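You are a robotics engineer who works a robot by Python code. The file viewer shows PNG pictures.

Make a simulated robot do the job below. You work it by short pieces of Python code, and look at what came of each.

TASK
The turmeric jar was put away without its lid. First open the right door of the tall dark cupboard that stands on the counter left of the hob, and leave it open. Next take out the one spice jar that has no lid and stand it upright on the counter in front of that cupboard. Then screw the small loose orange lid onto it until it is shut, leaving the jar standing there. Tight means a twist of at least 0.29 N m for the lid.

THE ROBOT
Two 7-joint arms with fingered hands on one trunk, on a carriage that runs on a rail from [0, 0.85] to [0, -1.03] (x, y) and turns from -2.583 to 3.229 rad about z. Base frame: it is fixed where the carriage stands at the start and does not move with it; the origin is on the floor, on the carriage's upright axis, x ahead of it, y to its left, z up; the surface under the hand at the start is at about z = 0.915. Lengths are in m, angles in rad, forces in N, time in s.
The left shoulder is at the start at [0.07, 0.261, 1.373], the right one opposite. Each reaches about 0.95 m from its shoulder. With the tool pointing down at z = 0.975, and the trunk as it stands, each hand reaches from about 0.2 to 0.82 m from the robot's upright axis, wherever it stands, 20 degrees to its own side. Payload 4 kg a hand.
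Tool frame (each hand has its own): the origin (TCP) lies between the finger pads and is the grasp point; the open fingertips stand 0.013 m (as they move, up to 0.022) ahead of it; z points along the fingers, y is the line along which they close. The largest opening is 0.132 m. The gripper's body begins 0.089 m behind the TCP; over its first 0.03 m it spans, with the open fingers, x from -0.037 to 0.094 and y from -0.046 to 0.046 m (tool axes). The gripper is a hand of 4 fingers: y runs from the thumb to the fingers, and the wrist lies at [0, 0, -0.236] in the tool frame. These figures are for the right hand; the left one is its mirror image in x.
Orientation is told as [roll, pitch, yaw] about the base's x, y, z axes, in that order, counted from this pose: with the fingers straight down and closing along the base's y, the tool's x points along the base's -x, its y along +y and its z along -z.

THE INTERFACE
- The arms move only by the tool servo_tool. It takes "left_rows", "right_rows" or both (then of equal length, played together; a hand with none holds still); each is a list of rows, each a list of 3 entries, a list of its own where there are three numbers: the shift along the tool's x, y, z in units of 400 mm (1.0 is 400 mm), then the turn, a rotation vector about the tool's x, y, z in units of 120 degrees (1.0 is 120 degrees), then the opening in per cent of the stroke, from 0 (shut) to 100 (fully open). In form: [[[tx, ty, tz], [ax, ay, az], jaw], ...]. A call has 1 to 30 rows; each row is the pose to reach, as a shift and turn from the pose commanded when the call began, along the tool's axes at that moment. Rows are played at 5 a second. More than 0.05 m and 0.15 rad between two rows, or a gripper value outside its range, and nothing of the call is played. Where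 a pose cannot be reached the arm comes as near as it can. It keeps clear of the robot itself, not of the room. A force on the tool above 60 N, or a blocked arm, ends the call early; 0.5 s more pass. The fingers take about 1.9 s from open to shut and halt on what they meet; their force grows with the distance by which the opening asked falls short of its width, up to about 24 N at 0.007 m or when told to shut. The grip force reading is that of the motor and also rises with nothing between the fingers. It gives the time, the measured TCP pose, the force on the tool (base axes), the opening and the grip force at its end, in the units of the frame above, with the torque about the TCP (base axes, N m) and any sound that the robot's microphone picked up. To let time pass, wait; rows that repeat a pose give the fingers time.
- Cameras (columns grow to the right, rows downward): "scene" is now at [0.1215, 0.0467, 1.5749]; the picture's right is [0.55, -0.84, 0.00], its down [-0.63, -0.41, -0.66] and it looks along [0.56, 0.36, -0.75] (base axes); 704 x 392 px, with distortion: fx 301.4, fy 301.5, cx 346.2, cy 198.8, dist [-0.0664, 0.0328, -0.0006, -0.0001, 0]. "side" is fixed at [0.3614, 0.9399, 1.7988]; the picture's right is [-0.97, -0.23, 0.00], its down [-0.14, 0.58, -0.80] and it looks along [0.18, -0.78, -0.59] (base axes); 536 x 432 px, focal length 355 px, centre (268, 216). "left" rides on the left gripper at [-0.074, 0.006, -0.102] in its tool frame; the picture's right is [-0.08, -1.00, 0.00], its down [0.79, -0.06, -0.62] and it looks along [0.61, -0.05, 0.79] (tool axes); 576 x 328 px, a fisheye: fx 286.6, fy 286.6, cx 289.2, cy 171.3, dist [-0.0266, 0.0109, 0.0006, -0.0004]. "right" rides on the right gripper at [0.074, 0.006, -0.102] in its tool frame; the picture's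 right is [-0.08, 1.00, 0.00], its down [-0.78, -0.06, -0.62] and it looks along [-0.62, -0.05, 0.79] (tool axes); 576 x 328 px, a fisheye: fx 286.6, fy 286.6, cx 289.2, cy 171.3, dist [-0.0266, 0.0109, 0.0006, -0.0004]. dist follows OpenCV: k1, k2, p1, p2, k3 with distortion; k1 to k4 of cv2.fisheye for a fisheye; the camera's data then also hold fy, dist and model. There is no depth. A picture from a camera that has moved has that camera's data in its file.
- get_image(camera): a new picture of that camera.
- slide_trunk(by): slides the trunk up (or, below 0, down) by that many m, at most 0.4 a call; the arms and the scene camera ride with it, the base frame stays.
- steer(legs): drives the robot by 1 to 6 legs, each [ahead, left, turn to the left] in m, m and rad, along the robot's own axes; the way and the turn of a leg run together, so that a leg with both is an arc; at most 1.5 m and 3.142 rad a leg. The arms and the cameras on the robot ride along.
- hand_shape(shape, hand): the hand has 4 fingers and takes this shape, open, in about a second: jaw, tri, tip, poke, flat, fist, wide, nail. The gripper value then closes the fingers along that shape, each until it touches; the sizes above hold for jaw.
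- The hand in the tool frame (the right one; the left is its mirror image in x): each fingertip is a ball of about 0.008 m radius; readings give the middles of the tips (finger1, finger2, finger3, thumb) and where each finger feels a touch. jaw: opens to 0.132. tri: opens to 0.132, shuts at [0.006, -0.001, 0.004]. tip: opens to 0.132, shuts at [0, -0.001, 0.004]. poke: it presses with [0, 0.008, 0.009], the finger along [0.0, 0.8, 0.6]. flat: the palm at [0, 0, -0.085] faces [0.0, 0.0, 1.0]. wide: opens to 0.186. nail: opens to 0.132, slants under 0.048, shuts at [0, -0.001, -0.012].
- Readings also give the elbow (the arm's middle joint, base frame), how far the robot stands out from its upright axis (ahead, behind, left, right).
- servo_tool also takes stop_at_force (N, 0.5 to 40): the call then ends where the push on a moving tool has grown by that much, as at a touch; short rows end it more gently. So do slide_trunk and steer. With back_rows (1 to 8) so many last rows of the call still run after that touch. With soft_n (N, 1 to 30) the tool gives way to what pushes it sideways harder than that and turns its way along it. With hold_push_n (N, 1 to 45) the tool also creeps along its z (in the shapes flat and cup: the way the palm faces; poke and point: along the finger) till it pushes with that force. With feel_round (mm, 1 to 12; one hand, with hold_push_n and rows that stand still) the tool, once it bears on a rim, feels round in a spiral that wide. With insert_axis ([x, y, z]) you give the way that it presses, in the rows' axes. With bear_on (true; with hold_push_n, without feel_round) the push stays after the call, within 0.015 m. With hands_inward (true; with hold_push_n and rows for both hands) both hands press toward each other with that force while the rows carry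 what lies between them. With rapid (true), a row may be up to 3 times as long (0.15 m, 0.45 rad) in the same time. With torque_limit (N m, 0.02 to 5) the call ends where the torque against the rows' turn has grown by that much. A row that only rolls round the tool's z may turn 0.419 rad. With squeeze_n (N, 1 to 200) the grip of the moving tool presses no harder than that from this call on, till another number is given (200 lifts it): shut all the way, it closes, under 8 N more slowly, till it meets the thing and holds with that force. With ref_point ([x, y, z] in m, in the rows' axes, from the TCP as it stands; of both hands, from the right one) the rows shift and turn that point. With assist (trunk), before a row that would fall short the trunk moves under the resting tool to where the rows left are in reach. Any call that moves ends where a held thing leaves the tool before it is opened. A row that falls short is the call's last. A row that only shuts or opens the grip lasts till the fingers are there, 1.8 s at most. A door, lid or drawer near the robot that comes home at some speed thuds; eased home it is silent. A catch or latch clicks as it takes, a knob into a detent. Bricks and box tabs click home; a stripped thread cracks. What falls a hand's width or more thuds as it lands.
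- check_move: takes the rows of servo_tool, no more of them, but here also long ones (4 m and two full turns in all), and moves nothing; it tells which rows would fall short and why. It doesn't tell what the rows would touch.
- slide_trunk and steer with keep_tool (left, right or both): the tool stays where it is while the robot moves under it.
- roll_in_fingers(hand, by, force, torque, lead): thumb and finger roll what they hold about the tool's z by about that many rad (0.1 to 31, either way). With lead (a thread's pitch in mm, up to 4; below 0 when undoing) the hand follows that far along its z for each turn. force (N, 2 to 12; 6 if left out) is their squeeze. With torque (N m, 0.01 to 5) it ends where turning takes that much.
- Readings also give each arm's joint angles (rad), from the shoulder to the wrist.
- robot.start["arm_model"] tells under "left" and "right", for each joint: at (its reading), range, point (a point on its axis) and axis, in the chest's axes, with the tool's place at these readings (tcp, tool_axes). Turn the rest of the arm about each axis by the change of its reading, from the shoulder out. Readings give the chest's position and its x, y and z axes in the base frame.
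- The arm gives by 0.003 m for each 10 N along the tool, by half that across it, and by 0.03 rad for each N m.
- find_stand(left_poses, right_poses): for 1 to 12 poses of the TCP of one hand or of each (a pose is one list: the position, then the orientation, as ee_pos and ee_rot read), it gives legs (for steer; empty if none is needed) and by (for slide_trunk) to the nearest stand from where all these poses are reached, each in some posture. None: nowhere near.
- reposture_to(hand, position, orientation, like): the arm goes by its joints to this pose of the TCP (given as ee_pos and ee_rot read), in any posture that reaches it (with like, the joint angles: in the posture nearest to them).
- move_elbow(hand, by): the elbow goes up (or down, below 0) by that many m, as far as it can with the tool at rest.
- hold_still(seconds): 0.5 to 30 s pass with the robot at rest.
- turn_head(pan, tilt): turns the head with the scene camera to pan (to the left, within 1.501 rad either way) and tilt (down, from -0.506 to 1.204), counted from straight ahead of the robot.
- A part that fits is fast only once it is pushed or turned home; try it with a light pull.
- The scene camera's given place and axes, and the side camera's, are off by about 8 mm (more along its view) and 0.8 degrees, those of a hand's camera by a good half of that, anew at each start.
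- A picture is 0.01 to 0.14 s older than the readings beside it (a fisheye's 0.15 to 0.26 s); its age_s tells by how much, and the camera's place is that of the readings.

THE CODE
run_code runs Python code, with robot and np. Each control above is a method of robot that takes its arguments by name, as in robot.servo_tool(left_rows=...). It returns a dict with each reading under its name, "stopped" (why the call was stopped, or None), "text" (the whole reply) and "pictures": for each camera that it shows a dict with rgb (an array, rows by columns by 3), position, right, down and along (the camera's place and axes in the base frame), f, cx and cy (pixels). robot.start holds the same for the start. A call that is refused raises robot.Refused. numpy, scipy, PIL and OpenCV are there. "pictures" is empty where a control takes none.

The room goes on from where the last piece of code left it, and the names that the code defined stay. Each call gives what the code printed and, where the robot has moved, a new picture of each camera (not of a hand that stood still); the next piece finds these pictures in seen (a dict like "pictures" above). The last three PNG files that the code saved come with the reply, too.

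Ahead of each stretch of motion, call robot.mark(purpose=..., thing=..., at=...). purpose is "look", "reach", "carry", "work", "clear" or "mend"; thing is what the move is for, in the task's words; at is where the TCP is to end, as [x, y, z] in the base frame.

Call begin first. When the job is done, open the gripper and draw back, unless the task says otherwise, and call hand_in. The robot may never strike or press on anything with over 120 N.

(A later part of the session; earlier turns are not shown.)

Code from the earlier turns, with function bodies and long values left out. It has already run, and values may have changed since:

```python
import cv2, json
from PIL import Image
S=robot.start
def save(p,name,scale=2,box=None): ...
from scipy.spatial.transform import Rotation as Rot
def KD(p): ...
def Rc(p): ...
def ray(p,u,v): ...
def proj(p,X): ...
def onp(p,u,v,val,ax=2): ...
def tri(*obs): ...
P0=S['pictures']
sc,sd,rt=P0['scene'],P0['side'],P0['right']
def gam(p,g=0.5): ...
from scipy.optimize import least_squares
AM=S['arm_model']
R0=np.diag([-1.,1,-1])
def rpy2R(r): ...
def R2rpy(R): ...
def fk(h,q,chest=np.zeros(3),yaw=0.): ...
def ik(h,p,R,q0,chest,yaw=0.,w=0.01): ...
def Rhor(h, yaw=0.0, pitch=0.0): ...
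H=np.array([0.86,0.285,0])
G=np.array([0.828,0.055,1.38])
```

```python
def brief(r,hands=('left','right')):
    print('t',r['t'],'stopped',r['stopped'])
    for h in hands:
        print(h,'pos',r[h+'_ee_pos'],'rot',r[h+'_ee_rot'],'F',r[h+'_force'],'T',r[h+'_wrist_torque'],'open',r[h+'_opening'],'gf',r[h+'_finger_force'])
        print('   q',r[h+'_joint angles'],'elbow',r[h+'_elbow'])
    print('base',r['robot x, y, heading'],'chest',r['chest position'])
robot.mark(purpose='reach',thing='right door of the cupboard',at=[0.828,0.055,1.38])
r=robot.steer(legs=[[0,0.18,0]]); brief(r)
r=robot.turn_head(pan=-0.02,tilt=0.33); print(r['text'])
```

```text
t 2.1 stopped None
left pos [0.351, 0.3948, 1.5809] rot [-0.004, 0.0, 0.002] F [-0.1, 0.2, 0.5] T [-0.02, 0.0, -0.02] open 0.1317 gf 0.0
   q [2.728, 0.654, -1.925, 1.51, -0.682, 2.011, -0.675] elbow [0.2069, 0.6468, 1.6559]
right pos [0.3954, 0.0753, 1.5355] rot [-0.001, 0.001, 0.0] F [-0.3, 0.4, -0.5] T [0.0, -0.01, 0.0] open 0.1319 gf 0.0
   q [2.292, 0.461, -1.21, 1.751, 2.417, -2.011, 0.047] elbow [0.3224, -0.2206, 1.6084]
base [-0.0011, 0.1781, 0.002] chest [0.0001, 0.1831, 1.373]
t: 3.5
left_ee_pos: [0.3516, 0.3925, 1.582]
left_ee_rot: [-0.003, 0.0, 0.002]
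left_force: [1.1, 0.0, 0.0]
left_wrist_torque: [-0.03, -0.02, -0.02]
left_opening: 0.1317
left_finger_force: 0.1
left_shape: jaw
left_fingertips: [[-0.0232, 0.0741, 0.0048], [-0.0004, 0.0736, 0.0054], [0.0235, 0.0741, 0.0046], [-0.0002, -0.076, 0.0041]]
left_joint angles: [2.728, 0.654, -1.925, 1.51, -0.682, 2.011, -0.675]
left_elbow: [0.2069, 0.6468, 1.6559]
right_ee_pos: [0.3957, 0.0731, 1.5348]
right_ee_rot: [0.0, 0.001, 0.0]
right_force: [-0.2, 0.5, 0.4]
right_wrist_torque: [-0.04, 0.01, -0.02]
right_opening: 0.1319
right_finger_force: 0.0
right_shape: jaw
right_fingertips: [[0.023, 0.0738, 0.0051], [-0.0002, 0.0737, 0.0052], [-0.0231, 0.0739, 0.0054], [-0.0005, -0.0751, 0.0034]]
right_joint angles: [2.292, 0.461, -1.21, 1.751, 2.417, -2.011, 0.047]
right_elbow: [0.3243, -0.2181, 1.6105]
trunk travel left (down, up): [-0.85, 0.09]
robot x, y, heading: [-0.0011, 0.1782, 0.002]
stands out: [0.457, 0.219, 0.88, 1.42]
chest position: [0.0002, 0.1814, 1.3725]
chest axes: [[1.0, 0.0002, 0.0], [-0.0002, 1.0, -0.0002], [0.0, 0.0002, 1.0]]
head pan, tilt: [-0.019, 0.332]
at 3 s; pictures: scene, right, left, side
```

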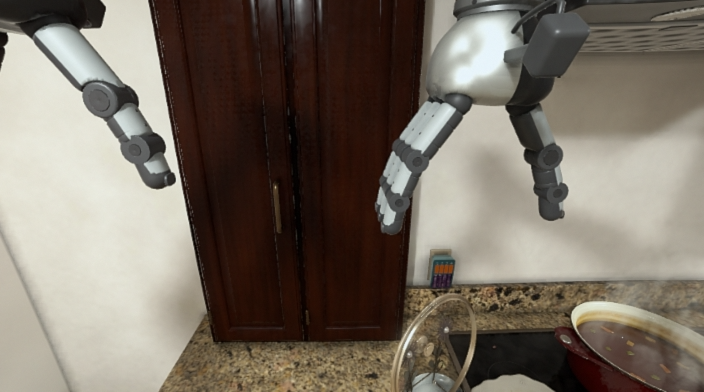

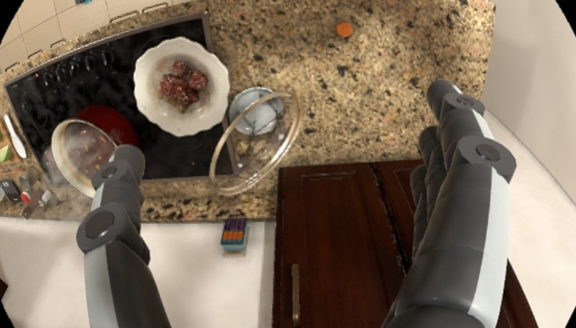

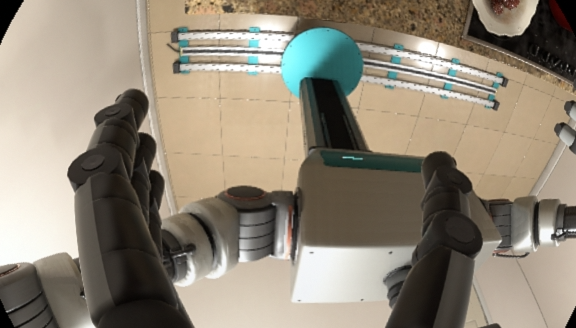

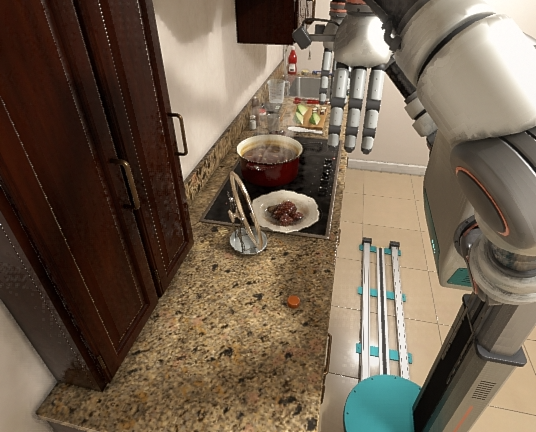

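```python
P1=dict(seen)
save(gam(P1['right']),'a.png',6,(240,140,440,328))
save(gam(P1['scene']),'b.png',4,(140,100,500,392))
ch=np.array(r['chest position'])
rng=np.random.default_rng(0)
def sols(h,p,R,ch,n=30,yaw=0.):
    rg=np.array(AM[h]['range']); out=[]
    for i in range(n):
        q,e1,e2=ik(h,p,R,rng.uniform(rg[:,0],rg[:,1]),ch,yaw,w=0.002)
        if e1<1e-3 and e2<5e-3: out.append(q)
    return sorted(out,key=lambda q:fk(h,q,ch,yaw)[2][3][2])
for q in sols('right',np.array([0.9,0.15,1.3]),Rhor('right'),ch,20): print(q,fk('right',q,ch)[2][3])
print()
for q in sols('left',G,Rhor('left'),ch,20): print(q,fk('left',q,ch)[2][3])
```

```text
[ 0.8879 -0.4014  0.1377  1.1788  2.6564  0.4759 -1.4999] [0.3572 0.0619 1.1792]
[ 1.0313 -0.0439 -0.5171  1.1678  2.7089  0.7528 -0.8099] [ 0.403  -0.0478  1.2051]
[ 1.116   0.0124 -1.0597  0.9507 -0.5612 -0.7889  3.002 ] [ 0.4119 -0.0569  1.2225]
[ 1.1161  0.0124 -1.0597  0.9507 -0.5612 -0.7889  3.002 ] [ 0.4119 -0.0569  1.2225]
[ 1.2382  0.1061 -0.9658  1.1339  2.8623  0.8755 -0.4356] [ 0.4288 -0.0935  1.2675]
[ 1.312   0.1188 -1.5028  0.9974 -0.3248 -0.8876 -3.002 ] [ 0.432  -0.0927  1.2789]
[ 1.3192  0.1208 -1.5176  0.999  -0.3171 -0.8901 -2.9925] [ 0.4325 -0.0935  1.2811]
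[ 1.331   0.1239 -1.5416  1.0016 -0.3047 -0.8939 -2.977 ] [ 0.4333 -0.0946  1.2846]
[ 1.8211 -0.0156 -2.1454  1.0075 -2.8623  0.9015  0.4142] [ 0.435  -0.0476  1.4481]

[ 1.0803 -0.4014 -0.4518  1.1568  2.4582  0.9561 -0.8724] [0.3813 0.2843 1.2383]
[ 1.0803 -0.4014 -0.4519  1.1568  2.4582  0.9561 -0.8724] [0.3813 0.2843 1.2383]
[ 1.0803 -0.4014 -0.4519  1.1568  2.4582  0.9561 -0.8723] [0.3813 0.2843 1.2383]
[ 1.1187 -0.4009 -0.8019  0.8526 -0.7577 -0.9476  2.7651] [0.3804 0.2763 1.246 ]
[ 1.2687 -0.2598 -1.1899  0.911  -0.4301 -1.0781  2.9588] [0.4103 0.3186 1.2787]
[ 1.3012 -0.2209 -0.8746  1.0955  2.7539  1.1173 -0.5507] [0.4209 0.3373 1.2964]
[ 1.3865 -0.1859 -1.0197  1.071   2.8623  1.1469 -0.443 ] [0.4283 0.3474 1.3224]
[ 1.3865 -0.1859 -1.0196  1.0709  2.8623  1.1469 -0.443 ] [0.4283 0.3473 1.3224]
[ 1.7927 -0.2019 -1.7298  0.9427 -2.8623  1.1224  0.0374] [0.4213 0.3374 1.4466]
[ 1.7927 -0.2018 -1.7298  0.9427 -2.8623  1.1224  0.0374] [0.4213 0.3374 1.4466]
at 3 s; pictures: a.png, b.png
```

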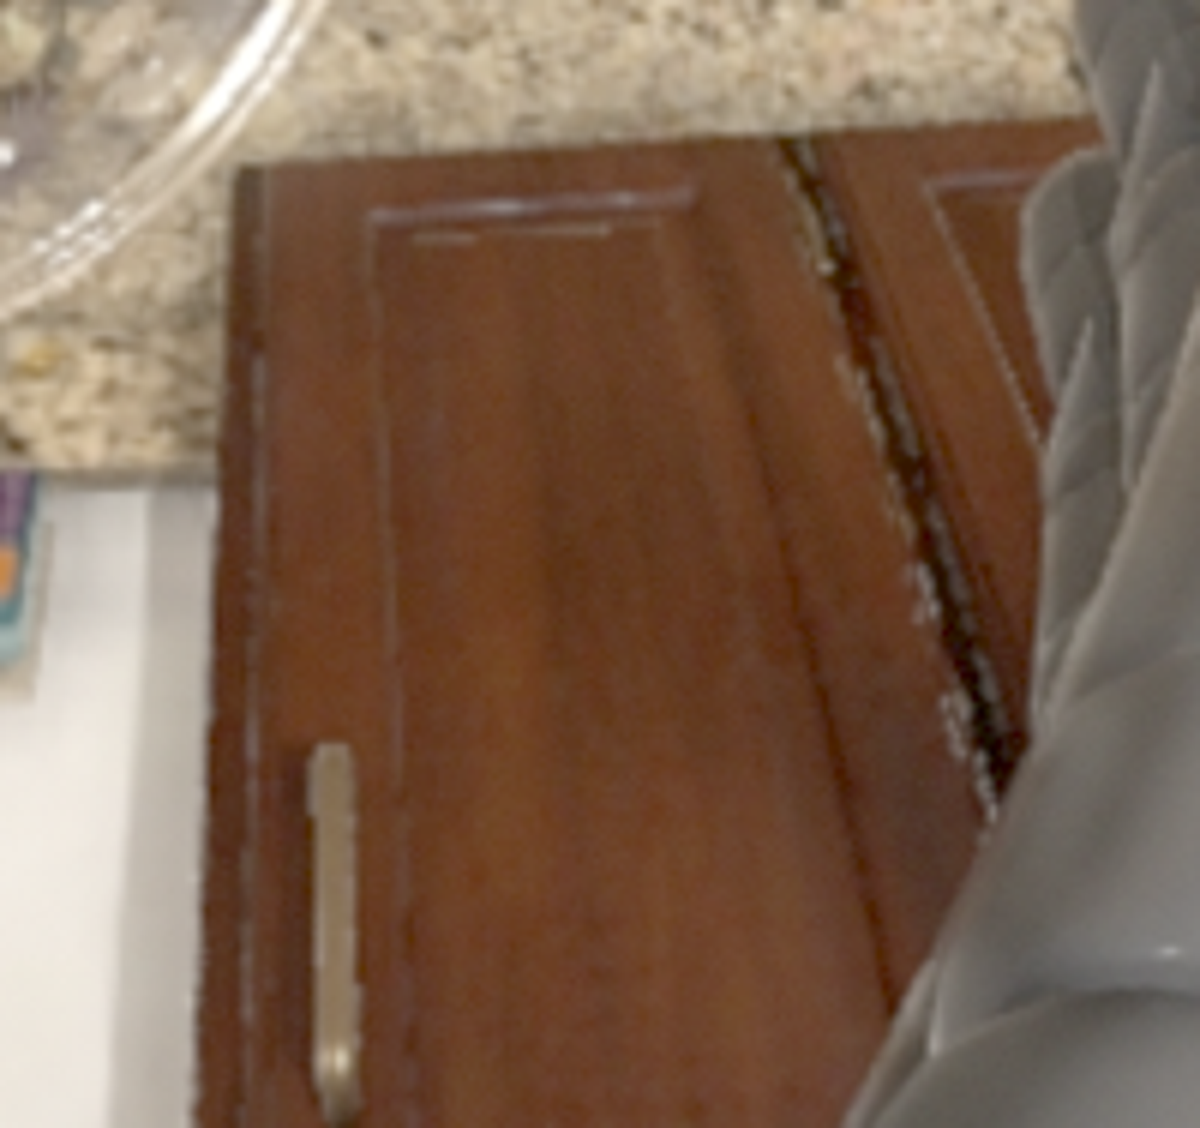

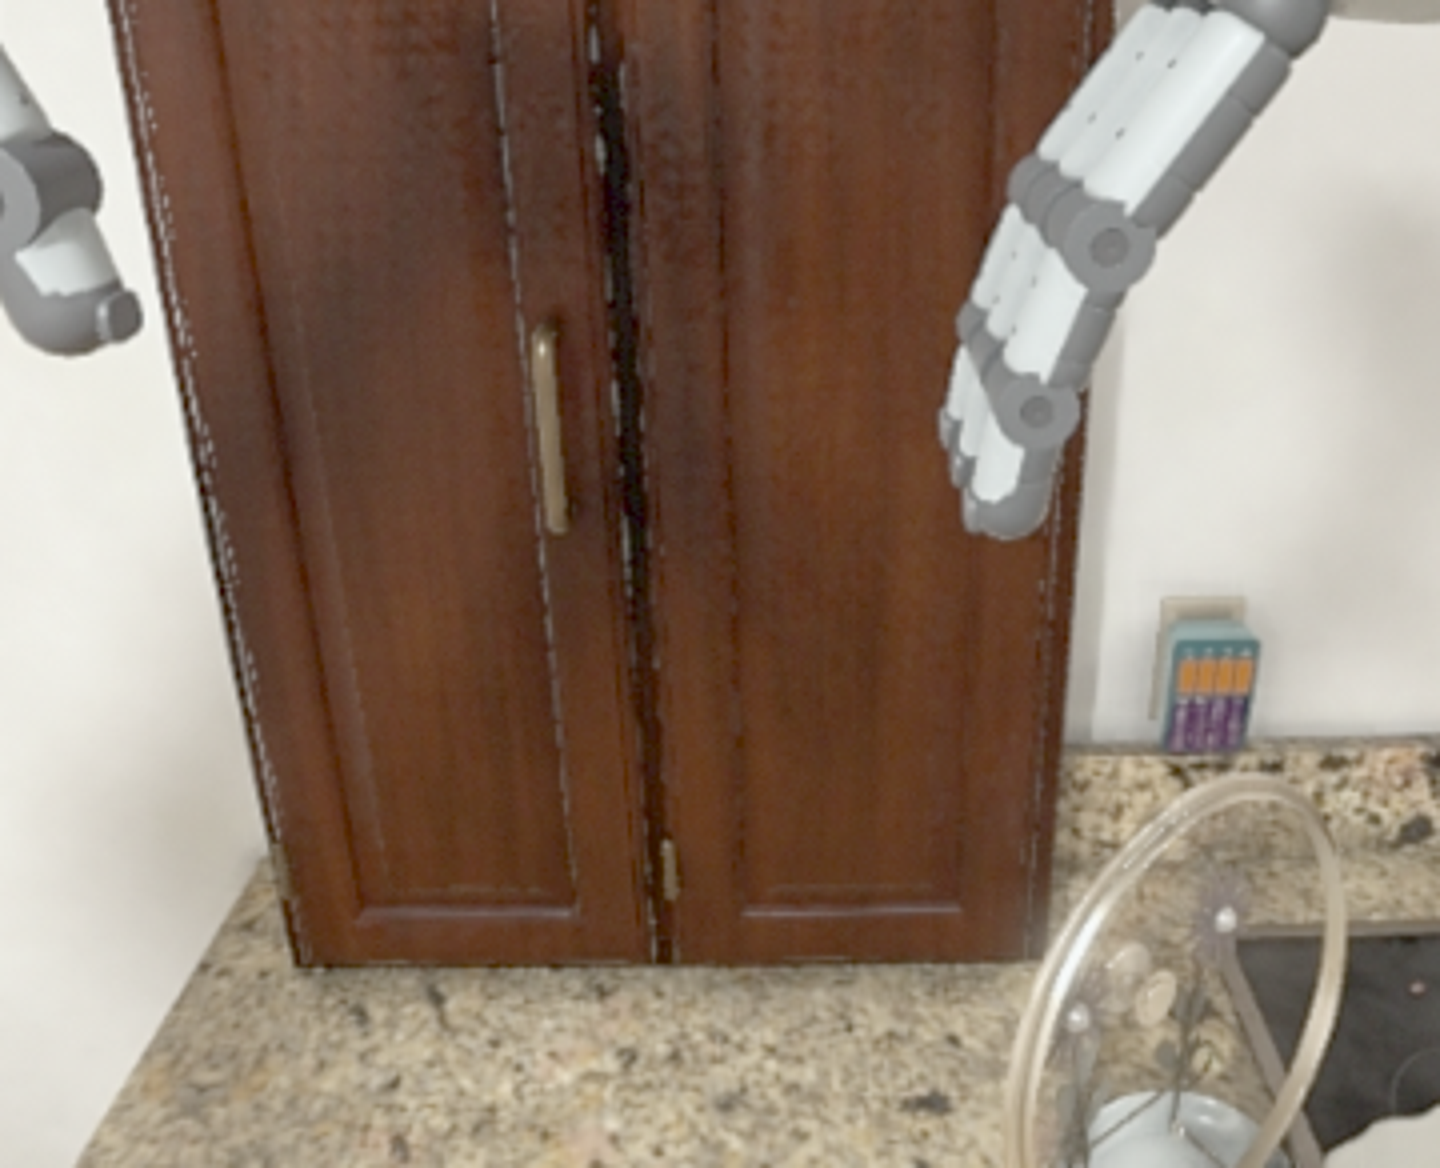

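```python
rt1,sc1=P1['right'],P1['scene']
print('handle bottom',tri((rt1,240+331/6-.5,140+752/6-.5),(sd,744/4-.5,60+374/4-.5),(sc,320+1077/5-.5,328/5-.5),(rt,260+622/5-.5,60+995/5-.5)))
print('handle top',tri((rt1,240+338/6-.5,140+1080/6-.5),(sd,722/4-.5,60+220/4-.5)))
print('hinge',tri((sc1,140+670/4-.5,100+868/4-.5),(sc,320+470/5-.5,680/5-.5),(sd,630/4-.5,60+868/4-.5)))
print('pcornerL',tri((sc1,140+742/4-.5,100+913/4-.5),(sc,320+530/5-.5,762/5-.5),(sd,668/4-.5,60+858/4-.5),(rt1,240+697/6-.5,140+190/6-.5)))
print('pcornerR',tri((sc1,140+962/4-.5,100+909/4-.5),(rt,260+515/5-.5,60+555/5-.5),(sd,752/4-.5,60+727/4-.5),(rt1,240+366/6-.5,140+214/6-.5)))
print('Lhandle',tri((sc1,140+558/4-.5,100+528/4-.5),(sc,320+438/5-.5,178/5-.5),(sd,547/4-.5,60+592/4-.5)))
from scipy.spatial.transform import Slerp
from scipy.interpolate import CubicSpline
def pose(r,h): return np.array(r[h+'_ee_pos']),rpy2R(r[h+'_ee_rot'])
def torows(p0,Ra,poses):
    return [[list(map(float,Ra.T@(p-p0)/0.4)),list(map(float,Rot.from_matrix(Ra.T@R).as_rotvec()/np.radians(120))),float(j)] for p,R,j in poses]
def steps(p0,Ra,poses):
    m=[0,0]
    for p,R,j in poses:
        m[0]=max(m[0],np.linalg.norm(p-p0)); m[1]=max(m[1],Rot.from_matrix(Ra.T@R).magnitude()); p0,Ra=p,R
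    return np.round(m,4)
def ease(n,a=0.25):
    t=(np.arange(n)+.5)/n; v=np.minimum(1,np.minimum(t/a,(1-t)/a)+0.15); s=np.cumsum(v); return s/s[-1]
def line(p0,Ra,j0,p1,Rb,j1,n,via=None):
    sl=Slerp([0,1],Rot.from_matrix([Ra,Rb])); out=[]
    for s in ease(n):
        s=min(s,1.)
        p=p0+(p1-p0)*s if via is None else (1-s)**2*p0+2*s*(1-s)*np.array(via)+s*s*p1
        out.append((p,sl(s).as_matrix(),j0+(j1-j0)*s))
    return out
pl,Rl=pose(r,'left'); pr,Rr=pose(r,'right')
H=np.array([0.86,0.285,0]); G=np.array([0.828,0.055,1.378]); ps0=np.radians(-8)
def arc(a,G=G,H=H,ps0=ps0,lag=1.0):
    th=-np.radians(a); return H+Rot.from_euler('z',th).apply(G-H),Rhor('left',ps0+th*lag)
Rg=Rhor('left',ps0); pre=G-0.09*Rg[:,2]
L=line(pl,Rl,100,pre,Rg,45,10)+[(G,Rg,45)]+[(*arc(a),0) for a in range(6,97,6)]
print(robot.check_move(left_rows=torows(pl,Rl,L))['text'])
qr=np.array(r['right_joint angles'])
pready=np.array([0.62,-0.2,1.38]);Rready=Rhor('right',np.radians(15))
qt,e1,e2=ik('right',pready,Rready,np.array([0.5,0.3,-0.4,2,2.4,0.5,-0.8]),ch); print(qt,e1,e2,fk('right',qt,ch)[2][3])
for s in np.linspace(0,1,11):
    p,R,pts=fk('right',qr+(qt-qr)*s,ch); print(p,R[:,2],R[:,0],pts[3])
print(Rot.from_matrix(Rr.T@Rready).as_rotvec())
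```

```text
handle bottom (array([0.8205, 0.053 , 1.3145]), array([0.0055, 0.0046, 0.0014, 0.0047]))
handle top (array([0.8242, 0.0499, 1.4334]), array([0.0014, 0.0014]))
hinge (array([0.8607, 0.2826, 1.0187]), array([0.0035, 0.002 , 0.0033]))
pcornerL (array([0.8575, 0.2333, 0.978 ]), array([0.0059, 0.0029, 0.0023, 0.0062]))
pcornerR (array([0.8536, 0.0716, 0.9813]), array([0.0063, 0.0064, 0.0042, 0.0045]))
Lhandle (array([0.8276, 0.3338, 1.3091]), array([0.0022, 0.0021, 0.0006]))
left hand would fall short: row 7, 8, 9, 10, 11, 12, 13, 14, 15 (row 7: the arm would meet the other arm; short by 0.039 m and 0.122 rad; another posture of the arm reaches the last pose; with assist the robot looks for a place from which the rows are in reach)
left fingertips at the last pose, as now bent (base frame): [[0.705, 0.318, 1.401], [0.705, 0.318, 1.378], [0.705, 0.318, 1.355], [0.56, 0.355, 1.378]]
[-0.1659  2.0336  0.1114  2.2984  2.8623  0.5823  0.6723] 0.00019932305864171326 0.0008178257392804765 [ 0.1289 -0.4115  1.5345]
[0.3954 0.0733 1.5352] [ 0.0014 -0.0009 -1.    ] [-1.      0.0008 -0.0014] [ 0.3233 -0.2191  1.6098]
[0.41   0.0856 1.505 ] [-0.1921  0.392  -0.8997] [-0.972   0.0503  0.2295] [ 0.3476 -0.2731  1.532 ]
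[0.4312 0.0819 1.4963] [-0.2695  0.712  -0.6484] [-0.8838  0.0845  0.4601] [ 0.3425 -0.3223  1.455 ]
[0.4638 0.0567 1.4953] [-0.1938  0.9179 -0.3464] [-0.7444  0.0924  0.6613] [ 0.3108 -0.3654  1.3902]
[0.5029 0.0113 1.4908] [ 0.0077  0.9962 -0.0865] [-0.579   0.0749  0.8119] [ 0.2599 -0.4009  1.3469]
[ 0.5398 -0.0475  1.4786] [0.2693 0.9598 0.0789] [-0.4168  0.0423  0.908 ] [ 0.2003 -0.4277  1.3307]
[ 0.5679 -0.1093  1.4611] [0.5228 0.8401 0.1445] [-0.2794  0.0087  0.9601] [ 0.144  -0.445   1.3426]
[ 0.5865 -0.1629  1.4428] [0.7231 0.6769 0.1377] [-0.1746 -0.0139  0.9845] [ 0.1021 -0.4522  1.3785]
[ 0.5992 -0.199   1.4254] [0.8558 0.5084 0.0953] [-0.0989 -0.0199  0.9949] [ 0.0835 -0.4489  1.4301]
[ 0.6101 -0.2118  1.4063] [0.9304 0.3637 0.0453] [-0.0439 -0.0121  0.999 ] [ 0.0926 -0.4352  1.4861]
[ 0.6199 -0.2002  1.3799] [0.9658 0.2594 0.0006] [-0.0006 -0.      1.    ] [ 0.1289 -0.4115  1.5345]
[-2.0827  0.2739  2.0806]
at 3 s; pictures: scene, side
```

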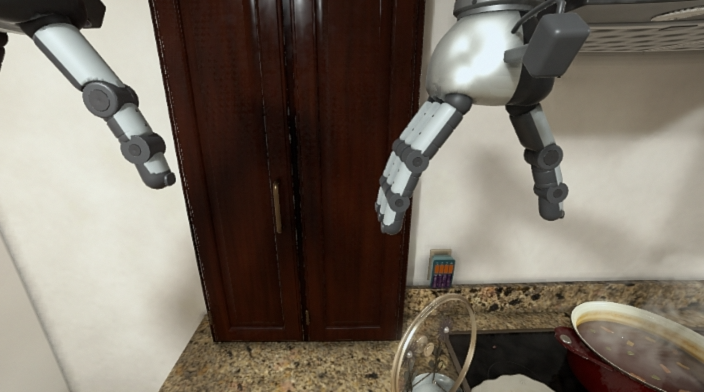

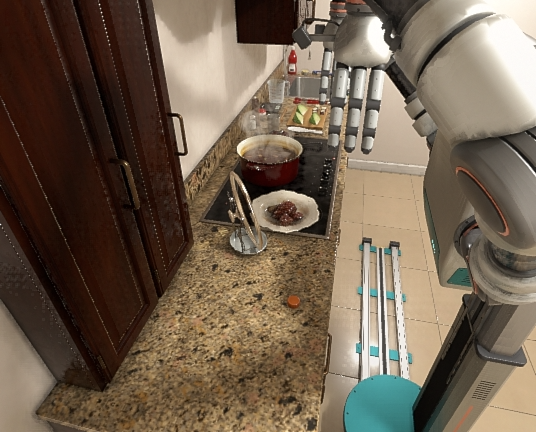

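```python
def family(h,p,R,ch,yaw=0.,angs=range(-30,150,15),q0=None):
    # swivel: 0 = elbow down, 90 = elbow out
    sg=1 if h=='left' else -1
    Rz=Rot.from_euler('z',yaw).as_matrix()
    sh=ch+Rz@np.array([0.07,0.261*sg,0]); w=p-0.236*R[:,2]; d=np.linalg.norm(w-sh); u=(w-sh)/d
    dn=np.array([0,0,-1.])+u*u[2]; dn/=np.linalg.norm(dn); ou=np.cross(u,dn)*sg
    l1,l2=0.374,0.334; a=(l1*l1-l2*l2+d*d)/(2*d); rr=np.sqrt(max(l1*l1-a*a,0))
    res=[]
    for A in angs:
        e=sh+a*u+rr*(np.cos(np.radians(A))*dn+np.sin(np.radians(A))*ou)
        def f(q):
            x,B,pts=fk(h,q,ch,yaw); return np.r_[(x-p)*3,Rot.from_matrix(B@R.T).as_rotvec(),0.3*(pts[3]-e)]
        best=None
        for qi in ([0.5+A/70,0.3,-A/60,1.5,2.6,0.8,-0.8],[0.5+A/70,0.3,-A/60,1.5,-0.6,1.5,0]):
            s=least_squares(f,np.array(qi,float))
            if best is None or s.cost<best.cost-1e-6: best=s
            if s.cost<1e-5: break
        q=(best.x+np.pi)%(2*np.pi)-np.pi
        if q[5]<0: q[4]+=np.pi;q[5]*=-1;q[6]+=np.pi; q=(q+np.pi)%(2*np.pi)-np.pi
        q2=q.copy(); q2[4]+=np.pi;q2[5]*=-1;q2[6]+=np.pi; q2=(q2+np.pi)%(2*np.pi)-np.pi
        rg=np.array(AM[h]['range']); ok=[bool(np.all((x>rg[:,0])&(x<rg[:,1]))) for x in (q,q2)]
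        print(A,np.round(q,2),np.round(q2[4:],2),ok,np.round(e,2),round(best.cost,5))
for p,yw in (([0.62,-0.15,1.38],15),([0.62,-0.1,1.3],25)):
    print(p); family('right',np.array(p),Rhor('right',np.radians(yw)),ch)
print('jar'); family('right',np.array([0.92,0.15,1.3]),Rhor('right',np.radians(0)),ch)
print('counter'); family('right',np.array([0.5,0.25,0.96]),Rhor('right',np.radians(60),0.3),ch-[0,0,0.1])
```

```text
[0.62, -0.15, 1.38]
-30 [ 0.73 -0.22  0.79  2.19 -2.51  1.62 -2.35] [ 0.64 -1.62  0.79] [True, True] [ 0.33 -0.02  1.11] 0.0
-15 [ 0.61 -0.02  0.63  2.18 -2.41  1.48 -2.14] [ 0.73 -1.48  1.  ] [True, True] [ 0.3  -0.09  1.08] 0.0
0 [ 0.52  0.19  0.49  2.16 -2.34  1.33 -1.95] [ 0.8  -1.33  1.2 ] [True, True] [ 0.27 -0.16  1.07] 0.0
15 [ 0.45  0.4   0.37  2.16 -2.29  1.17 -1.75] [ 0.85 -1.17  1.39] [True, True] [ 0.24 -0.24  1.08] 0.0
30 [ 0.41  0.63  0.26  2.15 -2.27  1.01 -1.56] [ 0.87 -1.01  1.59] [True, True] [ 0.22 -0.3   1.11] 0.0
45 [ 0.39  0.85  0.14  2.16 -2.29  0.85 -1.34] [ 0.85 -0.85  1.81] [True, True] [ 0.19 -0.36  1.16] 0.0
60 [ 0.42  1.08 -0.01  2.17 -2.35  0.72 -1.07] [ 0.79 -0.72  2.07] [True, True] [ 0.17 -0.41  1.22] 0.0
75 [ 0.6   1.29 -0.28  2.19 -2.49  0.62 -0.75] [ 0.65 -0.62  2.39] [True, True] [ 0.16 -0.44  1.3 ] 0.0
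90 [ 1.52  1.44 -1.3   2.23 -2.72  0.57 -0.34] [ 0.42 -0.57  2.8 ] [True, True] [ 0.15 -0.44  1.38] 0.0
105 [-0.56  1.83  0.68  2.29 -2.99  0.6   0.11] [ 0.15 -0.6  -3.03] [False, False] [ 0.16 -0.43  1.46] 0.0
120 [ 2.79  1.1  -2.78  2.34  3.04  0.69  0.52] [-0.1  -0.69 -2.62] [False, False] [ 0.17 -0.41  1.53] 0.0
135 [ 2.83  0.87 -2.95  2.37  2.85  0.82  0.86] [-0.29 -0.82 -2.28] [False, False] [ 0.18 -0.36  1.59] 0.0
[0.62, -0.1, 1.3]
-30 [ 0.54 -0.29  0.77  2.11 -2.31  1.54 -2.51] [ 0.83 -1.54  0.63] [True, True] [0.28 0.01 1.07] 0.0
-15 [ 0.42 -0.1   0.59  2.09 -2.22  1.37 -2.34] [ 0.92 -1.37  0.8 ] [True, True] [ 0.25 -0.06  1.04] 0.0
0 [ 0.33  0.11  0.44  2.08 -2.15  1.18 -2.18] [ 1.   -1.18  0.96] [True, True] [ 0.22 -0.13  1.03] 0.0
15 [ 0.27  0.32  0.31  2.08 -2.1   0.99 -2.02] [ 1.04 -0.99  1.12] [True, True] [ 0.19 -0.21  1.04] 0.0
30 [ 0.24  0.54  0.18  2.08 -2.08  0.8  -1.86] [ 1.06 -0.8   1.29] [True, True] [ 0.17 -0.28  1.07] 0.0
45 [ 0.23  0.77  0.05  2.08 -2.1   0.62 -1.65] [ 1.04 -0.62  1.49] [True, True] [ 0.16 -0.34  1.12] 0.0
60 [ 0.28  0.98 -0.1   2.09 -2.22  0.46 -1.36] [ 0.92 -0.46  1.78] [True, True] [ 0.16 -0.39  1.18] 0.0
75 [ 0.44  1.19 -0.34  2.14 -2.51  0.38 -0.9 ] [ 0.63 -0.38  2.25] [True, True] [ 0.16 -0.42  1.25] 0.0
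90 [ 0.99  1.35 -0.95  2.23 -2.96  0.41 -0.27] [ 0.18 -0.41  2.87] [False, True] [ 0.17 -0.44  1.33] 0.0
105 [-1.15  1.82  1.07  2.31  2.92  0.54  0.27] [-0.22 -0.54 -2.87] [False, False] [ 0.19 -0.43  1.41] 0.0
120 [ 2.39  1.13 -2.6   2.35  2.67  0.71  0.65] [-0.47 -0.71 -2.49] [False, False] [ 0.21 -0.41  1.48] 0.0
135 [ 2.5   0.91 -2.85  2.37  2.53  0.9   0.92] [-0.61 -0.9  -2.22] [False, False] [ 0.24 -0.37  1.54] 0.0
jar
-30 [ 0.99 -0.55  0.53  1.02  2.77  0.27 -1.95] [-0.37 -0.27  1.19] [False, False] [0.36 0.1  1.22] 0.0
-15 [ 0.96 -0.44  0.27  1.05  2.63  0.39 -1.57] [-0.51 -0.39  1.57] [False, False] [0.37 0.07 1.21] 0.0
0 [ 0.96 -0.32  0.03  1.06  2.6   0.49 -1.29] [-0.54 -0.49  1.85] [True, True] [0.38 0.04 1.21] 1e-05
15 [ 1.   -0.21 -0.2   1.06  2.62  0.58 -1.06] [-0.53 -0.58  2.08] [True, True] [0.4  0.01 1.21] 0.0
30 [ 1.06 -0.1  -0.42  1.05  2.66  0.66 -0.86] [-0.48 -0.66  2.29] [True, True] [ 0.41 -0.02  1.22] 0.0
45 [ 1.13 -0.02 -0.64  1.03  2.73  0.73 -0.67] [-0.41 -0.73  2.47] [True, True] [ 0.42 -0.05  1.24] 0.0
60 [ 1.23  0.04 -0.87  1.01  2.81  0.78 -0.49] [-0.33 -0.78  2.65] [True, True] [ 0.43 -0.06  1.27] 0.0
75 [ 1.34  0.08 -1.1   0.99  2.91  0.82 -0.32] [-0.23 -0.82  2.83] [False, True] [ 0.44 -0.08  1.3 ] 0.0
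90 [ 1.45  0.1  -1.34  0.97  3.01  0.85 -0.15] [-0.13 -0.85  2.99] [False, True] [ 0.44 -0.08  1.33] 0.0
105 [ 1.56  0.08 -1.58  0.94  3.13  0.86  0.02] [-0.01 -0.86 -3.12] [False, False] [ 0.44 -0.07  1.37] 0.0
120 [ 1.67  0.04 -1.82  0.91 -3.03  0.85  0.18] [ 0.11 -0.85 -2.96] [False, True] [ 0.44 -0.06  1.4 ] 0.0
135 [ 1.76 -0.03 -2.06  0.88 -2.9   0.83  0.34] [ 0.24 -0.83 -2.81] [False, True] [ 0.44 -0.04  1.42] 0.0
counter
-30 [-0.1  -0.43  0.04  1.92 -2.38  1.31 -2.83] [ 0.76 -1.31  0.31] [False, False] [0.07 0.07 0.93] 0.0
-15 [-0.06 -0.22 -0.12  1.91 -2.29  1.16 -2.65] [ 0.85 -1.16  0.49] [True, True] [0.08 0.   0.91] 0.0
0 [ 0.01 -0.02 -0.28  1.9  -2.23  1.   -2.48] [ 0.91 -1.    0.67] [True, True] [ 0.1  -0.07  0.9 ] 0.0
15 [ 0.11  0.17 -0.44  1.89 -2.2   0.83 -2.29] [ 0.94 -0.83  0.85] [True, True] [ 0.14 -0.13  0.91] 0.0
30 [ 0.24  0.34 -0.63  1.89 -2.2   0.67 -2.08] [ 0.94 -0.67  1.06] [True, True] [ 0.18 -0.19  0.93] 0.0
45 [ 0.41  0.48 -0.85  1.9  -2.27  0.53 -1.81] [ 0.87 -0.53  1.33] [True, True] [ 0.23 -0.23  0.97] 0.0
60 [ 0.63  0.58 -1.08  1.93 -2.45  0.43 -1.44] [ 0.7  -0.43  1.7 ] [True, True] [ 0.27 -0.26  1.02] 0.0
75 [ 0.88  0.62 -1.34  1.99 -2.77  0.41 -0.93] [ 0.37 -0.41  2.21] [True, True] [ 0.32 -0.27  1.07] 0.0
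90 [ 1.13  0.61 -1.63  2.06 -3.14  0.48 -0.38] [ 0.01 -0.48  2.76] [False, True] [ 0.36 -0.26  1.13] 0.0
105 [ 1.37  0.53 -1.92  2.12  2.87  0.6   0.07] [-0.28 -0.6  -3.08] [False, False] [ 0.4  -0.24  1.19] 0.0
120 [ 1.56  0.4  -2.17  2.15  2.7   0.76  0.4 ] [-0.45 -0.76 -2.74] [True, True] [ 0.42 -0.2   1.25] 0.0
135 [ 1.71  0.24 -2.38  2.17  2.61  0.92  0.67] [-0.53 -0.92 -2.47] [True, True] [ 0.44 -0.14  1.3 ] 0.0
at 3 s; pictures: none, as the robot has not moved
```

```python
def jpath(h,q0,q1,ch,n,p0,Ra,p1,Rb,j0,j1,yaw=0.,blend=0.0):
    # joint-space path, corrected to the exact ends, resampled evenly
    ss=np.linspace(0,1,101); F=[fk(h,q0+(q1-q0)*s,ch,yaw) for s in ss]
    d0,d1=p0-F[0][0],p1-F[-1][0]
    r0,r1=Rot.from_matrix(Ra@F[0][1].T).as_rotvec(),Rot.from_matrix(Rb@F[-1][1].T).as_rotvec()
    ps=np.array([(1-blend)*(f[0]+d0*(1-s)+d1*s)+blend*(p0+(p1-p0)*s) for f,s in zip(F,ss)])
    Rs=Rot.from_matrix([Rot.from_rotvec(r0*(1-s)+r1*s).as_matrix()@f[1] for f,s in zip(F,ss)])
    c=np.r_[0,np.cumsum(np.maximum(np.linalg.norm(np.diff(ps,axis=0),axis=1)/0.05,(Rs[:-1].inv()*Rs[1:]).magnitude()/0.15))]
    sl=Slerp(ss,Rs); out=[]
    for e in ease(n,0.12):
        s=min(1.,np.interp(e*c[-1],c,ss)); out.append((np.array([np.interp(s,ss,ps[:,k]) for k in range(3)]),sl(s).as_matrix(),j0+(j1-j0)*e))
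    return out
pready=np.array([0.62,-0.17,1.38]);Rready=Rhor('right',np.radians(18))
qt,e1,e2=ik('right',pready,Rready,np.array([0.41,0.7,0.2,2.15,0.87,-1.0,1.6]),ch); print(qt,e1,e2,fk('right',qt,ch)[2][3])
RR=jpath('right',qr,qt,ch,26,pr,Rr,pready,Rready,100,100,blend=0.5); print(steps(pr,Rr,RR))
for p,R,j in RR[::3]: print(p,R[:,2],R[:,0])
G=np.array([0.827,0.052,1.375]); pre=G-0.09*Rg[:,2]
LL=line(pl,Rl,100,pre,Rg,50,26,via=[0.62,0.30,1.45]); print(steps(pl,Rl,LL))
print(robot.check_move(left_rows=torows(pl,Rl,LL),right_rows=torows(pr,Rr,RR))['text'])
L=LL[1::2]+[(G,Rg,45)]+[(*arc(a,G),0) for a in range(6,97,6)]
Rx=RR[1::2]+[RR[-1]]*(len(L)-13)
print(robot.check_move(left_rows=torows(pl,Rl,L),right_rows=torows(pr,Rr,Rx))['text'])
for a in (0,30,60,95):
    print(a); family('left',*arc(a,G),ch,angs=range(30,150,30))
```

```text
[ 0.3859  0.5328  0.0992  2.3786  0.6466 -1.0864  1.7671] 2.157245690109922e-05 8.077855186601176e-05 [ 0.2194 -0.2716  1.0884]
[0.023  0.1237]
[0.4012 0.0733 1.5306] [ 0.0069  0.0274 -0.9996] [-0.9996  0.0257 -0.0062]
[0.4401 0.0735 1.503 ] [ 0.0632  0.2549 -0.9649] [-0.9715  0.237  -0.001 ]
[0.4768 0.0683 1.4822] [ 0.1291  0.4892 -0.8626] [-0.8857  0.448   0.1216]
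[0.51   0.0547 1.4677] [ 0.2178  0.6658 -0.7136] [-0.7452  0.5856  0.319 ]
[0.5418 0.0313 1.4552] [ 0.3391  0.7691 -0.5418] [-0.5608  0.6276  0.54  ]
[ 0.5716 -0.0028  1.4415] [ 0.4911  0.7888 -0.3694] [-0.3562  0.5689  0.7412]
[ 0.5973 -0.0482  1.4243] [ 0.6615  0.7183 -0.2155] [-0.1664  0.4208  0.8918]
[ 0.6152 -0.1051  1.403 ] [ 0.8274  0.5541 -0.0917] [-0.0336  0.2119  0.9767]
[ 0.6202 -0.1626  1.3825] [ 0.9407  0.3391 -0.009 ] [0.0019 0.0213 0.9998]
[0.0278 0.0738]
every row is in reach
left fingertips at the last pose, as now bent (base frame): [[0.753, 0.137, 1.398], [0.753, 0.137, 1.375], [0.753, 0.137, 1.352], [0.731, -0.012, 1.375]]
right fingertips at the last pose, as now bent (base frame): [[0.648, -0.239, 1.404], [0.648, -0.239, 1.381], [0.648, -0.239, 1.358], [0.601, -0.097, 1.381]]
left hand would fall short: row 17, 18, 19, 20, 21, 22, 23, 24, 25, 26, 27, 28, 29, 30 (row 17: the arm would meet the robot's body; short by 0.008 m and 0.035 rad; another posture of the arm reaches the last pose; with assist the robot looks for a place from which the rows are in reach)
left fingertips at the last pose, as now bent (base frame): [[0.702, 0.319, 1.398], [0.702, 0.319, 1.375], [0.702, 0.319, 1.352], [0.557, 0.356, 1.375]]
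right fingertips at the last pose, as now bent (base frame): [[0.648, -0.239, 1.404], [0.648, -0.239, 1.381], [0.648, -0.239, 1.358], [0.601, -0.097, 1.381]]
0
30 [ 1.08 -0.29 -0.53  1.21  2.7   0.89 -0.93] [-0.44 -0.89  2.22] [True, True] [0.4  0.32 1.24] 0.0
60 [ 1.3  -0.13 -0.92  1.17  2.9   1.   -0.58] [-0.24 -1.    2.56] [False, True] [0.43 0.36 1.3 ] 0.0
90 [ 1.55 -0.07 -1.33  1.11 -3.14  1.04 -0.24] [ 0.   -1.04  2.9 ] [False, True] [0.44 0.38 1.37] 0.0
120 [ 1.81 -0.12 -1.77  1.05 -2.87  1.    0.09] [ 0.27 -1.   -3.05] [False, False] [0.43 0.36 1.45] 0.0
30
30 [ 0.88  0.05 -0.48  1.67 -2.65  0.82 -1.5 ] [ 0.49 -0.82  1.64] [True, True] [0.38 0.45 1.16] 0.0
60 [ 1.17  0.31 -0.88  1.68 -2.71  0.71 -0.95] [ 0.43 -0.71  2.19] [True, True] [0.41 0.53 1.25] 0.0
90 [ 1.56  0.42 -1.38  1.71 -2.88  0.66 -0.31] [ 0.27 -0.66  2.83] [False, True] [0.42 0.56 1.37] 0.0
120 [ 1.96  0.33 -1.88  1.76 -3.09  0.7   0.36] [ 0.06 -0.7  -2.78] [False, True] [0.41 0.53 1.5 ] 0.0
60
30 [ 0.82  0.34 -0.41  1.62 -1.54  0.9  -2.25] [ 1.6  -0.9   0.89] [True, True] [0.35 0.56 1.15] 0.0
60 [ 1.1   0.66 -1.    1.65 -1.    0.44 -2.45] [ 2.14 -0.44  0.69] [True, True] [0.35 0.65 1.25] 0.0
90 [ 1.48  0.81 -1.54  2.    1.    0.    2.07] [-2.14 -0.   -1.07] [True, True] [0.36 0.68 1.37] 4e-05
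120 [ 2.06  0.66 -2.14  1.65  0.99  0.44  2.47] [-2.15 -0.44 -0.67] [True, True] [0.35 0.65 1.5 ] 0.0
95
30 [ 1.07  0.45 -0.52  1.   -0.84  1.65 -2.82] [ 2.3  -1.65  0.32] [True, True] [0.38 0.59 1.23] 0.0
60 [ 1.26  0.67 -1.13  1.08 -0.34  1.45 -3.05] [ 2.8  -1.45  0.09] [False, True] [0.37 0.65 1.29] 0.0
90 [ 1.55  0.76 -1.33  1.19 -0.14  1.38 -2.93] [ 3.   -1.38  0.21] [True, False] [0.37 0.67 1.37] 0.0
120 [ 1.89  0.67 -2.01  1.08  0.34  1.45  3.06] [-2.8  -1.45 -0.09] [False, True] [0.37 0.65 1.46] 0.0
at 3 s; pictures: scene, side
```

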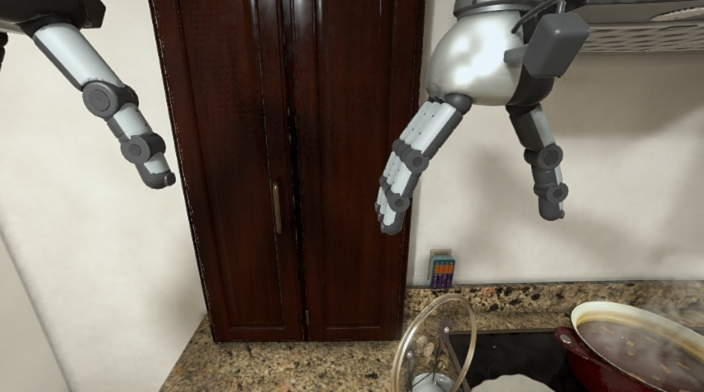

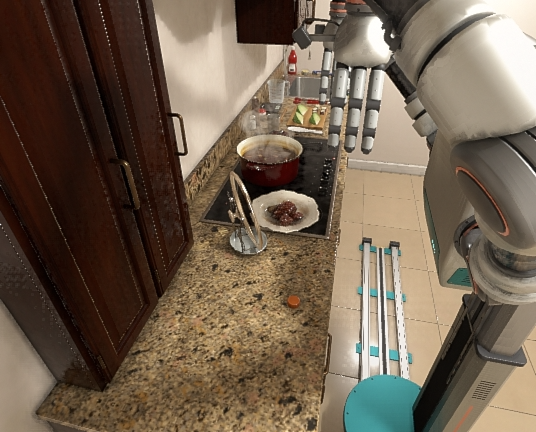

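```python
ql=np.array(r['left_joint angles'])
pre=G-0.10*Rg[:,2]
qlt,e1,e2=ik('left',pre,Rg,np.array([1.0,-0.15,-0.6,1.5,-0.1,-0.95,2.1]),ch); print(qlt,e1,e2,fk('left',qlt,ch)[2][3])
for bl in (0,0.3):
    LL=jpath('left',ql,qlt,ch,26,pl,Rl,pre,Rg,100,50,blend=bl); print(steps(pl,Rl,LL))
    for p,R,j in LL[::3]: print(p,R[:,2],R[:,0])
    print(robot.check_move(left_rows=torows(pl,Rl,LL),right_rows=torows(pr,Rr,RR))['text'])
    L=LL+[(G,Rg,45)]+[(*arc(a,G),0) for a in (30,60,92)]
    Rx=RR+[RR[-1]]*4
    print(robot.check_move(left_rows=torows(pl,Rl,L),right_rows=torows(pr,Rr,Rx))['text'])
```

```text
[ 0.8468 -0.3149 -0.821   1.4409 -0.6671 -1.0822  2.4345] 2.622070022141754e-05 0.00013966542279924895 [0.3444 0.3053 1.1585]
[0.0743 0.2291]
[0.3636 0.3732 1.5754] [ 0.0127 -0.0405 -0.9991] [-0.9992 -0.039  -0.0112]
[0.4323 0.1979 1.5274] [ 0.0311 -0.4214 -0.9064] [-0.9301 -0.3442  0.1282]
[0.4493 0.0377 1.5195] [-0.0605 -0.7948 -0.6038] [-0.6526 -0.4263  0.6264]
[ 0.4586 -0.0521  1.5508] [-0.087  -0.9753 -0.2028] [-0.1511 -0.1883  0.9704]
[ 0.4914 -0.0862  1.589 ] [ 0.0266 -0.9836  0.1787] [0.4086 0.1738 0.896 ]
[ 0.5518 -0.0783  1.6053] [ 0.2709 -0.8575  0.4374] [0.7845 0.46   0.4159]
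[ 0.6273 -0.0415  1.5785] [ 0.5819 -0.6417  0.4997] [ 0.8064  0.5348 -0.2524]
[0.6952 0.0114 1.4985] [ 0.8595 -0.3835  0.3379] [ 0.4755  0.3574 -0.8039]
[0.7267 0.0602 1.39  ] [ 0.9856 -0.1639  0.0425] [ 0.0504  0.0439 -0.9978]
left hand would fall short: row 11, 12, 13, 14, 17 (row 11: the arm would meet the other arm; short by 0.004 m and 0.035 rad; another posture of the arm reaches the last pose; with assist the robot looks for a place from which the rows are in reach)
left fingertips at the last pose, as now bent (base frame): [[0.743, 0.138, 1.398], [0.743, 0.138, 1.375], [0.743, 0.138, 1.352], [0.721, -0.01, 1.375]]
right fingertips at the last pose, as now bent (base frame): [[0.648, -0.239, 1.404], [0.648, -0.239, 1.381], [0.648, -0.239, 1.358], [0.601, -0.097, 1.381]]
left hand would fall short: row 11, 12, 13, 14, 17 (row 11: the arm would meet the other arm; short by 0.004 m and 0.035 rad; another posture of the arm reaches the last pose; with assist the robot looks for a place from which the rows are in reach)
left fingertips at the last pose, as now bent (base frame): [[0.7, 0.308, 1.398], [0.7, 0.308, 1.375], [0.7, 0.308, 1.352], [0.553, 0.335, 1.375]]
right fingertips at the last pose, as now bent (base frame): [[0.648, -0.239, 1.404], [0.648, -0.239, 1.381], [0.648, -0.239, 1.358], [0.601, -0.097, 1.381]]
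[0.0653 0.2261]
[0.3642 0.374  1.5751] [ 0.015  -0.0482 -0.9987] [-0.9988 -0.0465 -0.0127]
[0.4328 0.2248 1.5294] [ 0.0246 -0.4619 -0.8866] [-0.9151 -0.3674  0.166 ]
[0.46   0.1033 1.5174] [-0.0664 -0.8152 -0.5753] [-0.6213 -0.4174  0.6632]
[0.4816 0.0317 1.5321] [-0.0841 -0.9806 -0.1769] [-0.115  -0.1668  0.9793]
[ 0.5183 -0.0012  1.5511] [ 0.0361 -0.9801  0.1954] [0.4339 0.1915 0.8803]
[ 0.5727 -0.005   1.5547] [ 0.282  -0.8507  0.4436] [0.7924 0.4672 0.3922]
[0.6365 0.0109 1.5288] [ 0.5897 -0.6355  0.4984] [ 0.802   0.5334 -0.2689]
[0.6945 0.0378 1.4665] [ 0.8623 -0.3802  0.3346] [ 0.4698  0.3538 -0.8087]
[0.7259 0.063  1.386 ] [ 0.9856 -0.1636  0.042 ] [ 0.0497  0.0433 -0.9978]
left hand would fall short: row 17 (row 17: joint 3 at its end (1 is at the shoulder); short by 0.018 m and 4.782 rad; another posture of the arm reaches the last pose; with assist the robot looks for a place from which the rows are in reach)
left fingertips at the last pose, as now bent (base frame): [[0.743, 0.138, 1.398], [0.743, 0.138, 1.375], [0.743, 0.138, 1.352], [0.721, -0.01, 1.375]]
right fingertips at the last pose, as now bent (base frame): [[0.648, -0.239, 1.404], [0.648, -0.239, 1.381], [0.648, -0.239, 1.358], [0.601, -0.097, 1.381]]
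left hand would fall short: row 17 (row 17: joint 3 at its end (1 is at the shoulder); short by 0.018 m and 4.782 rad; another posture of the arm reaches the last pose; with assist the robot looks for a place from which the rows are in reach)
left fingertips at the last pose, as now bent (base frame): [[0.7, 0.308, 1.398], [0.7, 0.308, 1.375], [0.7, 0.308, 1.352], [0.553, 0.335, 1.375]]
right fingertips at the last pose, as now bent (base frame): [[0.648, -0.239, 1.404], [0.648, -0.239, 1.381], [0.648, -0.239, 1.358], [0.601, -0.097, 1.381]]
at 3 s; pictures: scene, side
```

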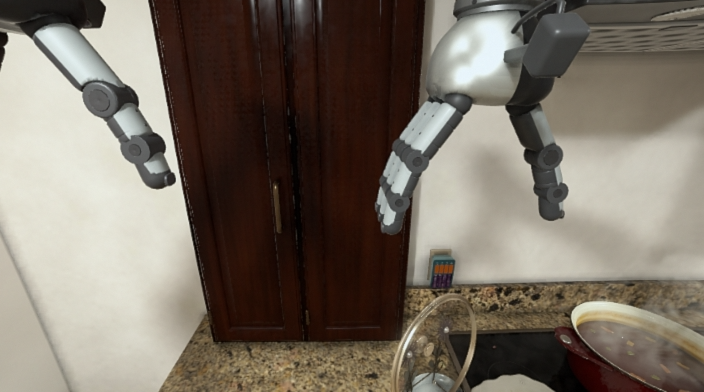

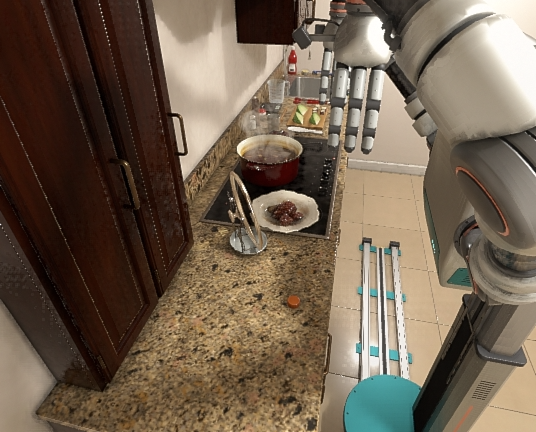

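```python
def arc(a,G,H=H,ps0=ps0,pit=0.,lag=1.0):
    th=-np.radians(a); return H+Rot.from_euler('z',th).apply(G-H),Rhor('left',ps0+th*lag,pit)
for psd,pitd in ((-8,12),(-8,20),(-15,15),(-15,22),(-20,20)):
    ps=np.radians(psd);pit=np.radians(pitd); Rg=Rhor('left',ps,pit); pre=G-0.1*Rg[:,2]
    LL=line(pl,Rl,100,pre,Rg,50,26,via=[0.62,0.30,1.45])
    L=LL[1::2]+[(G,Rg,45)]+[(*arc(a,G,H,ps,pit),0) for a in range(6,97,6)]
    Rx=RR[1::2]+[RR[-1]]*(len(L)-13)
    print(psd,pitd,robot.check_move(left_rows=torows(pl,Rl,L),right_rows=torows(pr,Rr,Rx))['text'].split('\n')[0])
for a in (0,20,40,60,95):
    print(a); family('left',*arc(a,G,H,np.radians(-12),np.radians(18)),ch,angs=range(30,150,30))
```

```text
-8 12 every row is in reach
-8 20 every row is in reach
-15 15 every row is in reach
-15 22 every row is in reach
-20 20 every row is in reach
0
30 [ 1.22 -0.31 -0.41  1.09  3.02  1.11 -1.17] [-0.13 -1.11  1.97] [False, True] [0.41 0.31 1.28] 0.0
60 [ 1.42 -0.14 -0.83  1.02 -2.96  1.09 -0.87] [ 0.18 -1.09  2.27] [False, True] [0.43 0.36 1.34] 0.0
90 [ 1.66 -0.07 -1.29  0.95 -2.63  0.99 -0.58] [ 0.51 -0.99  2.56] [True, True] [0.44 0.38 1.41] 0.0
120 [ 1.9  -0.11 -1.79  0.89 -2.27  0.82 -0.34] [ 0.87 -0.82  2.8 ] [True, True] [0.42 0.37 1.49] 0.0
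20
30 [ 1.08 -0.09 -0.45  1.47 -2.77  1.19 -1.44] [ 0.37 -1.19  1.7 ] [True, True] [0.41 0.39 1.22] 0.0
60 [ 1.33  0.15 -0.88  1.42 -2.54  1.03 -1.07] [ 0.6  -1.03  2.07] [True, True] [0.44 0.47 1.3 ] 0.0
90 [ 1.67  0.25 -1.36  1.39 -2.35  0.81 -0.72] [ 0.79 -0.81  2.43] [True, True] [0.44 0.51 1.41] 0.0
120 [ 2.01  0.2  -1.86  1.38 -2.23  0.57 -0.33] [ 0.91 -0.57  2.81] [True, True] [0.41 0.49 1.52] 0.0
40
30 [ 1.02  0.12 -0.41  1.59 -2.23  1.2  -1.73] [ 0.91 -1.2   1.41] [True, True] [0.4  0.48 1.2 ] 0.0
60 [ 1.28  0.4  -0.89  1.57 -1.98  0.86 -1.49] [ 1.17 -0.86  1.66] [True, True] [0.41 0.57 1.29] 0.0
90 [ 1.69  0.53 -1.49  1.55 -1.74  0.47 -1.3 ] [ 1.41 -0.47  1.85] [True, True] [0.4  0.6  1.41] 0.0
120 [ 2.1   0.45 -2.17  1.58  2.12  0.    1.52] [-1.02 -0.   -1.62] [True, True] [0.38 0.58 1.54] 0.0
60
30 [ 1.01  0.31 -0.4   1.52 -1.68  1.27 -2.11] [ 1.46 -1.27  1.03] [True, True] [0.39 0.55 1.2 ] 0.0
60 [ 1.27  0.61 -0.97  1.53 -1.25  0.85 -2.16] [ 1.9  -0.85  0.98] [True, True] [0.38 0.64 1.29] 0.0
90 [ 1.73  0.74 -1.74  1.63 -0.5   0.45 -2.6 ] [ 2.64 -0.45  0.54] [True, True] [0.36 0.67 1.41] 0.0
120 [ 2.16  0.64 -2.03  1.76 -0.13  0.32 -2.63] [ 3.01 -0.32  0.51] [True, False] [0.34 0.64 1.54] 0.0
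95
30 [ 1.24  0.41 -0.53  0.88 -1.11  1.86 -2.81] [ 2.04 -1.86  0.33] [True, True] [0.41 0.58 1.28] 0.0
60 [ 1.42  0.61 -1.17  0.95 -0.59  1.64 -2.98] [ 2.55 -1.64  0.17] [True, True] [0.39 0.63 1.34] 0.0
90 [ 1.68  0.69 -1.36  1.16 -0.39  1.5  -2.81] [ 2.76 -1.5   0.33] [True, True] [0.38 0.65 1.41] 0.0
120 [ 1.98  0.61 -1.98  1.06  0.05  1.5  -3.09] [-3.09 -1.5   0.05] [False, False] [0.37 0.63 1.49] 0.0
at 3 s; pictures: scene, side
```

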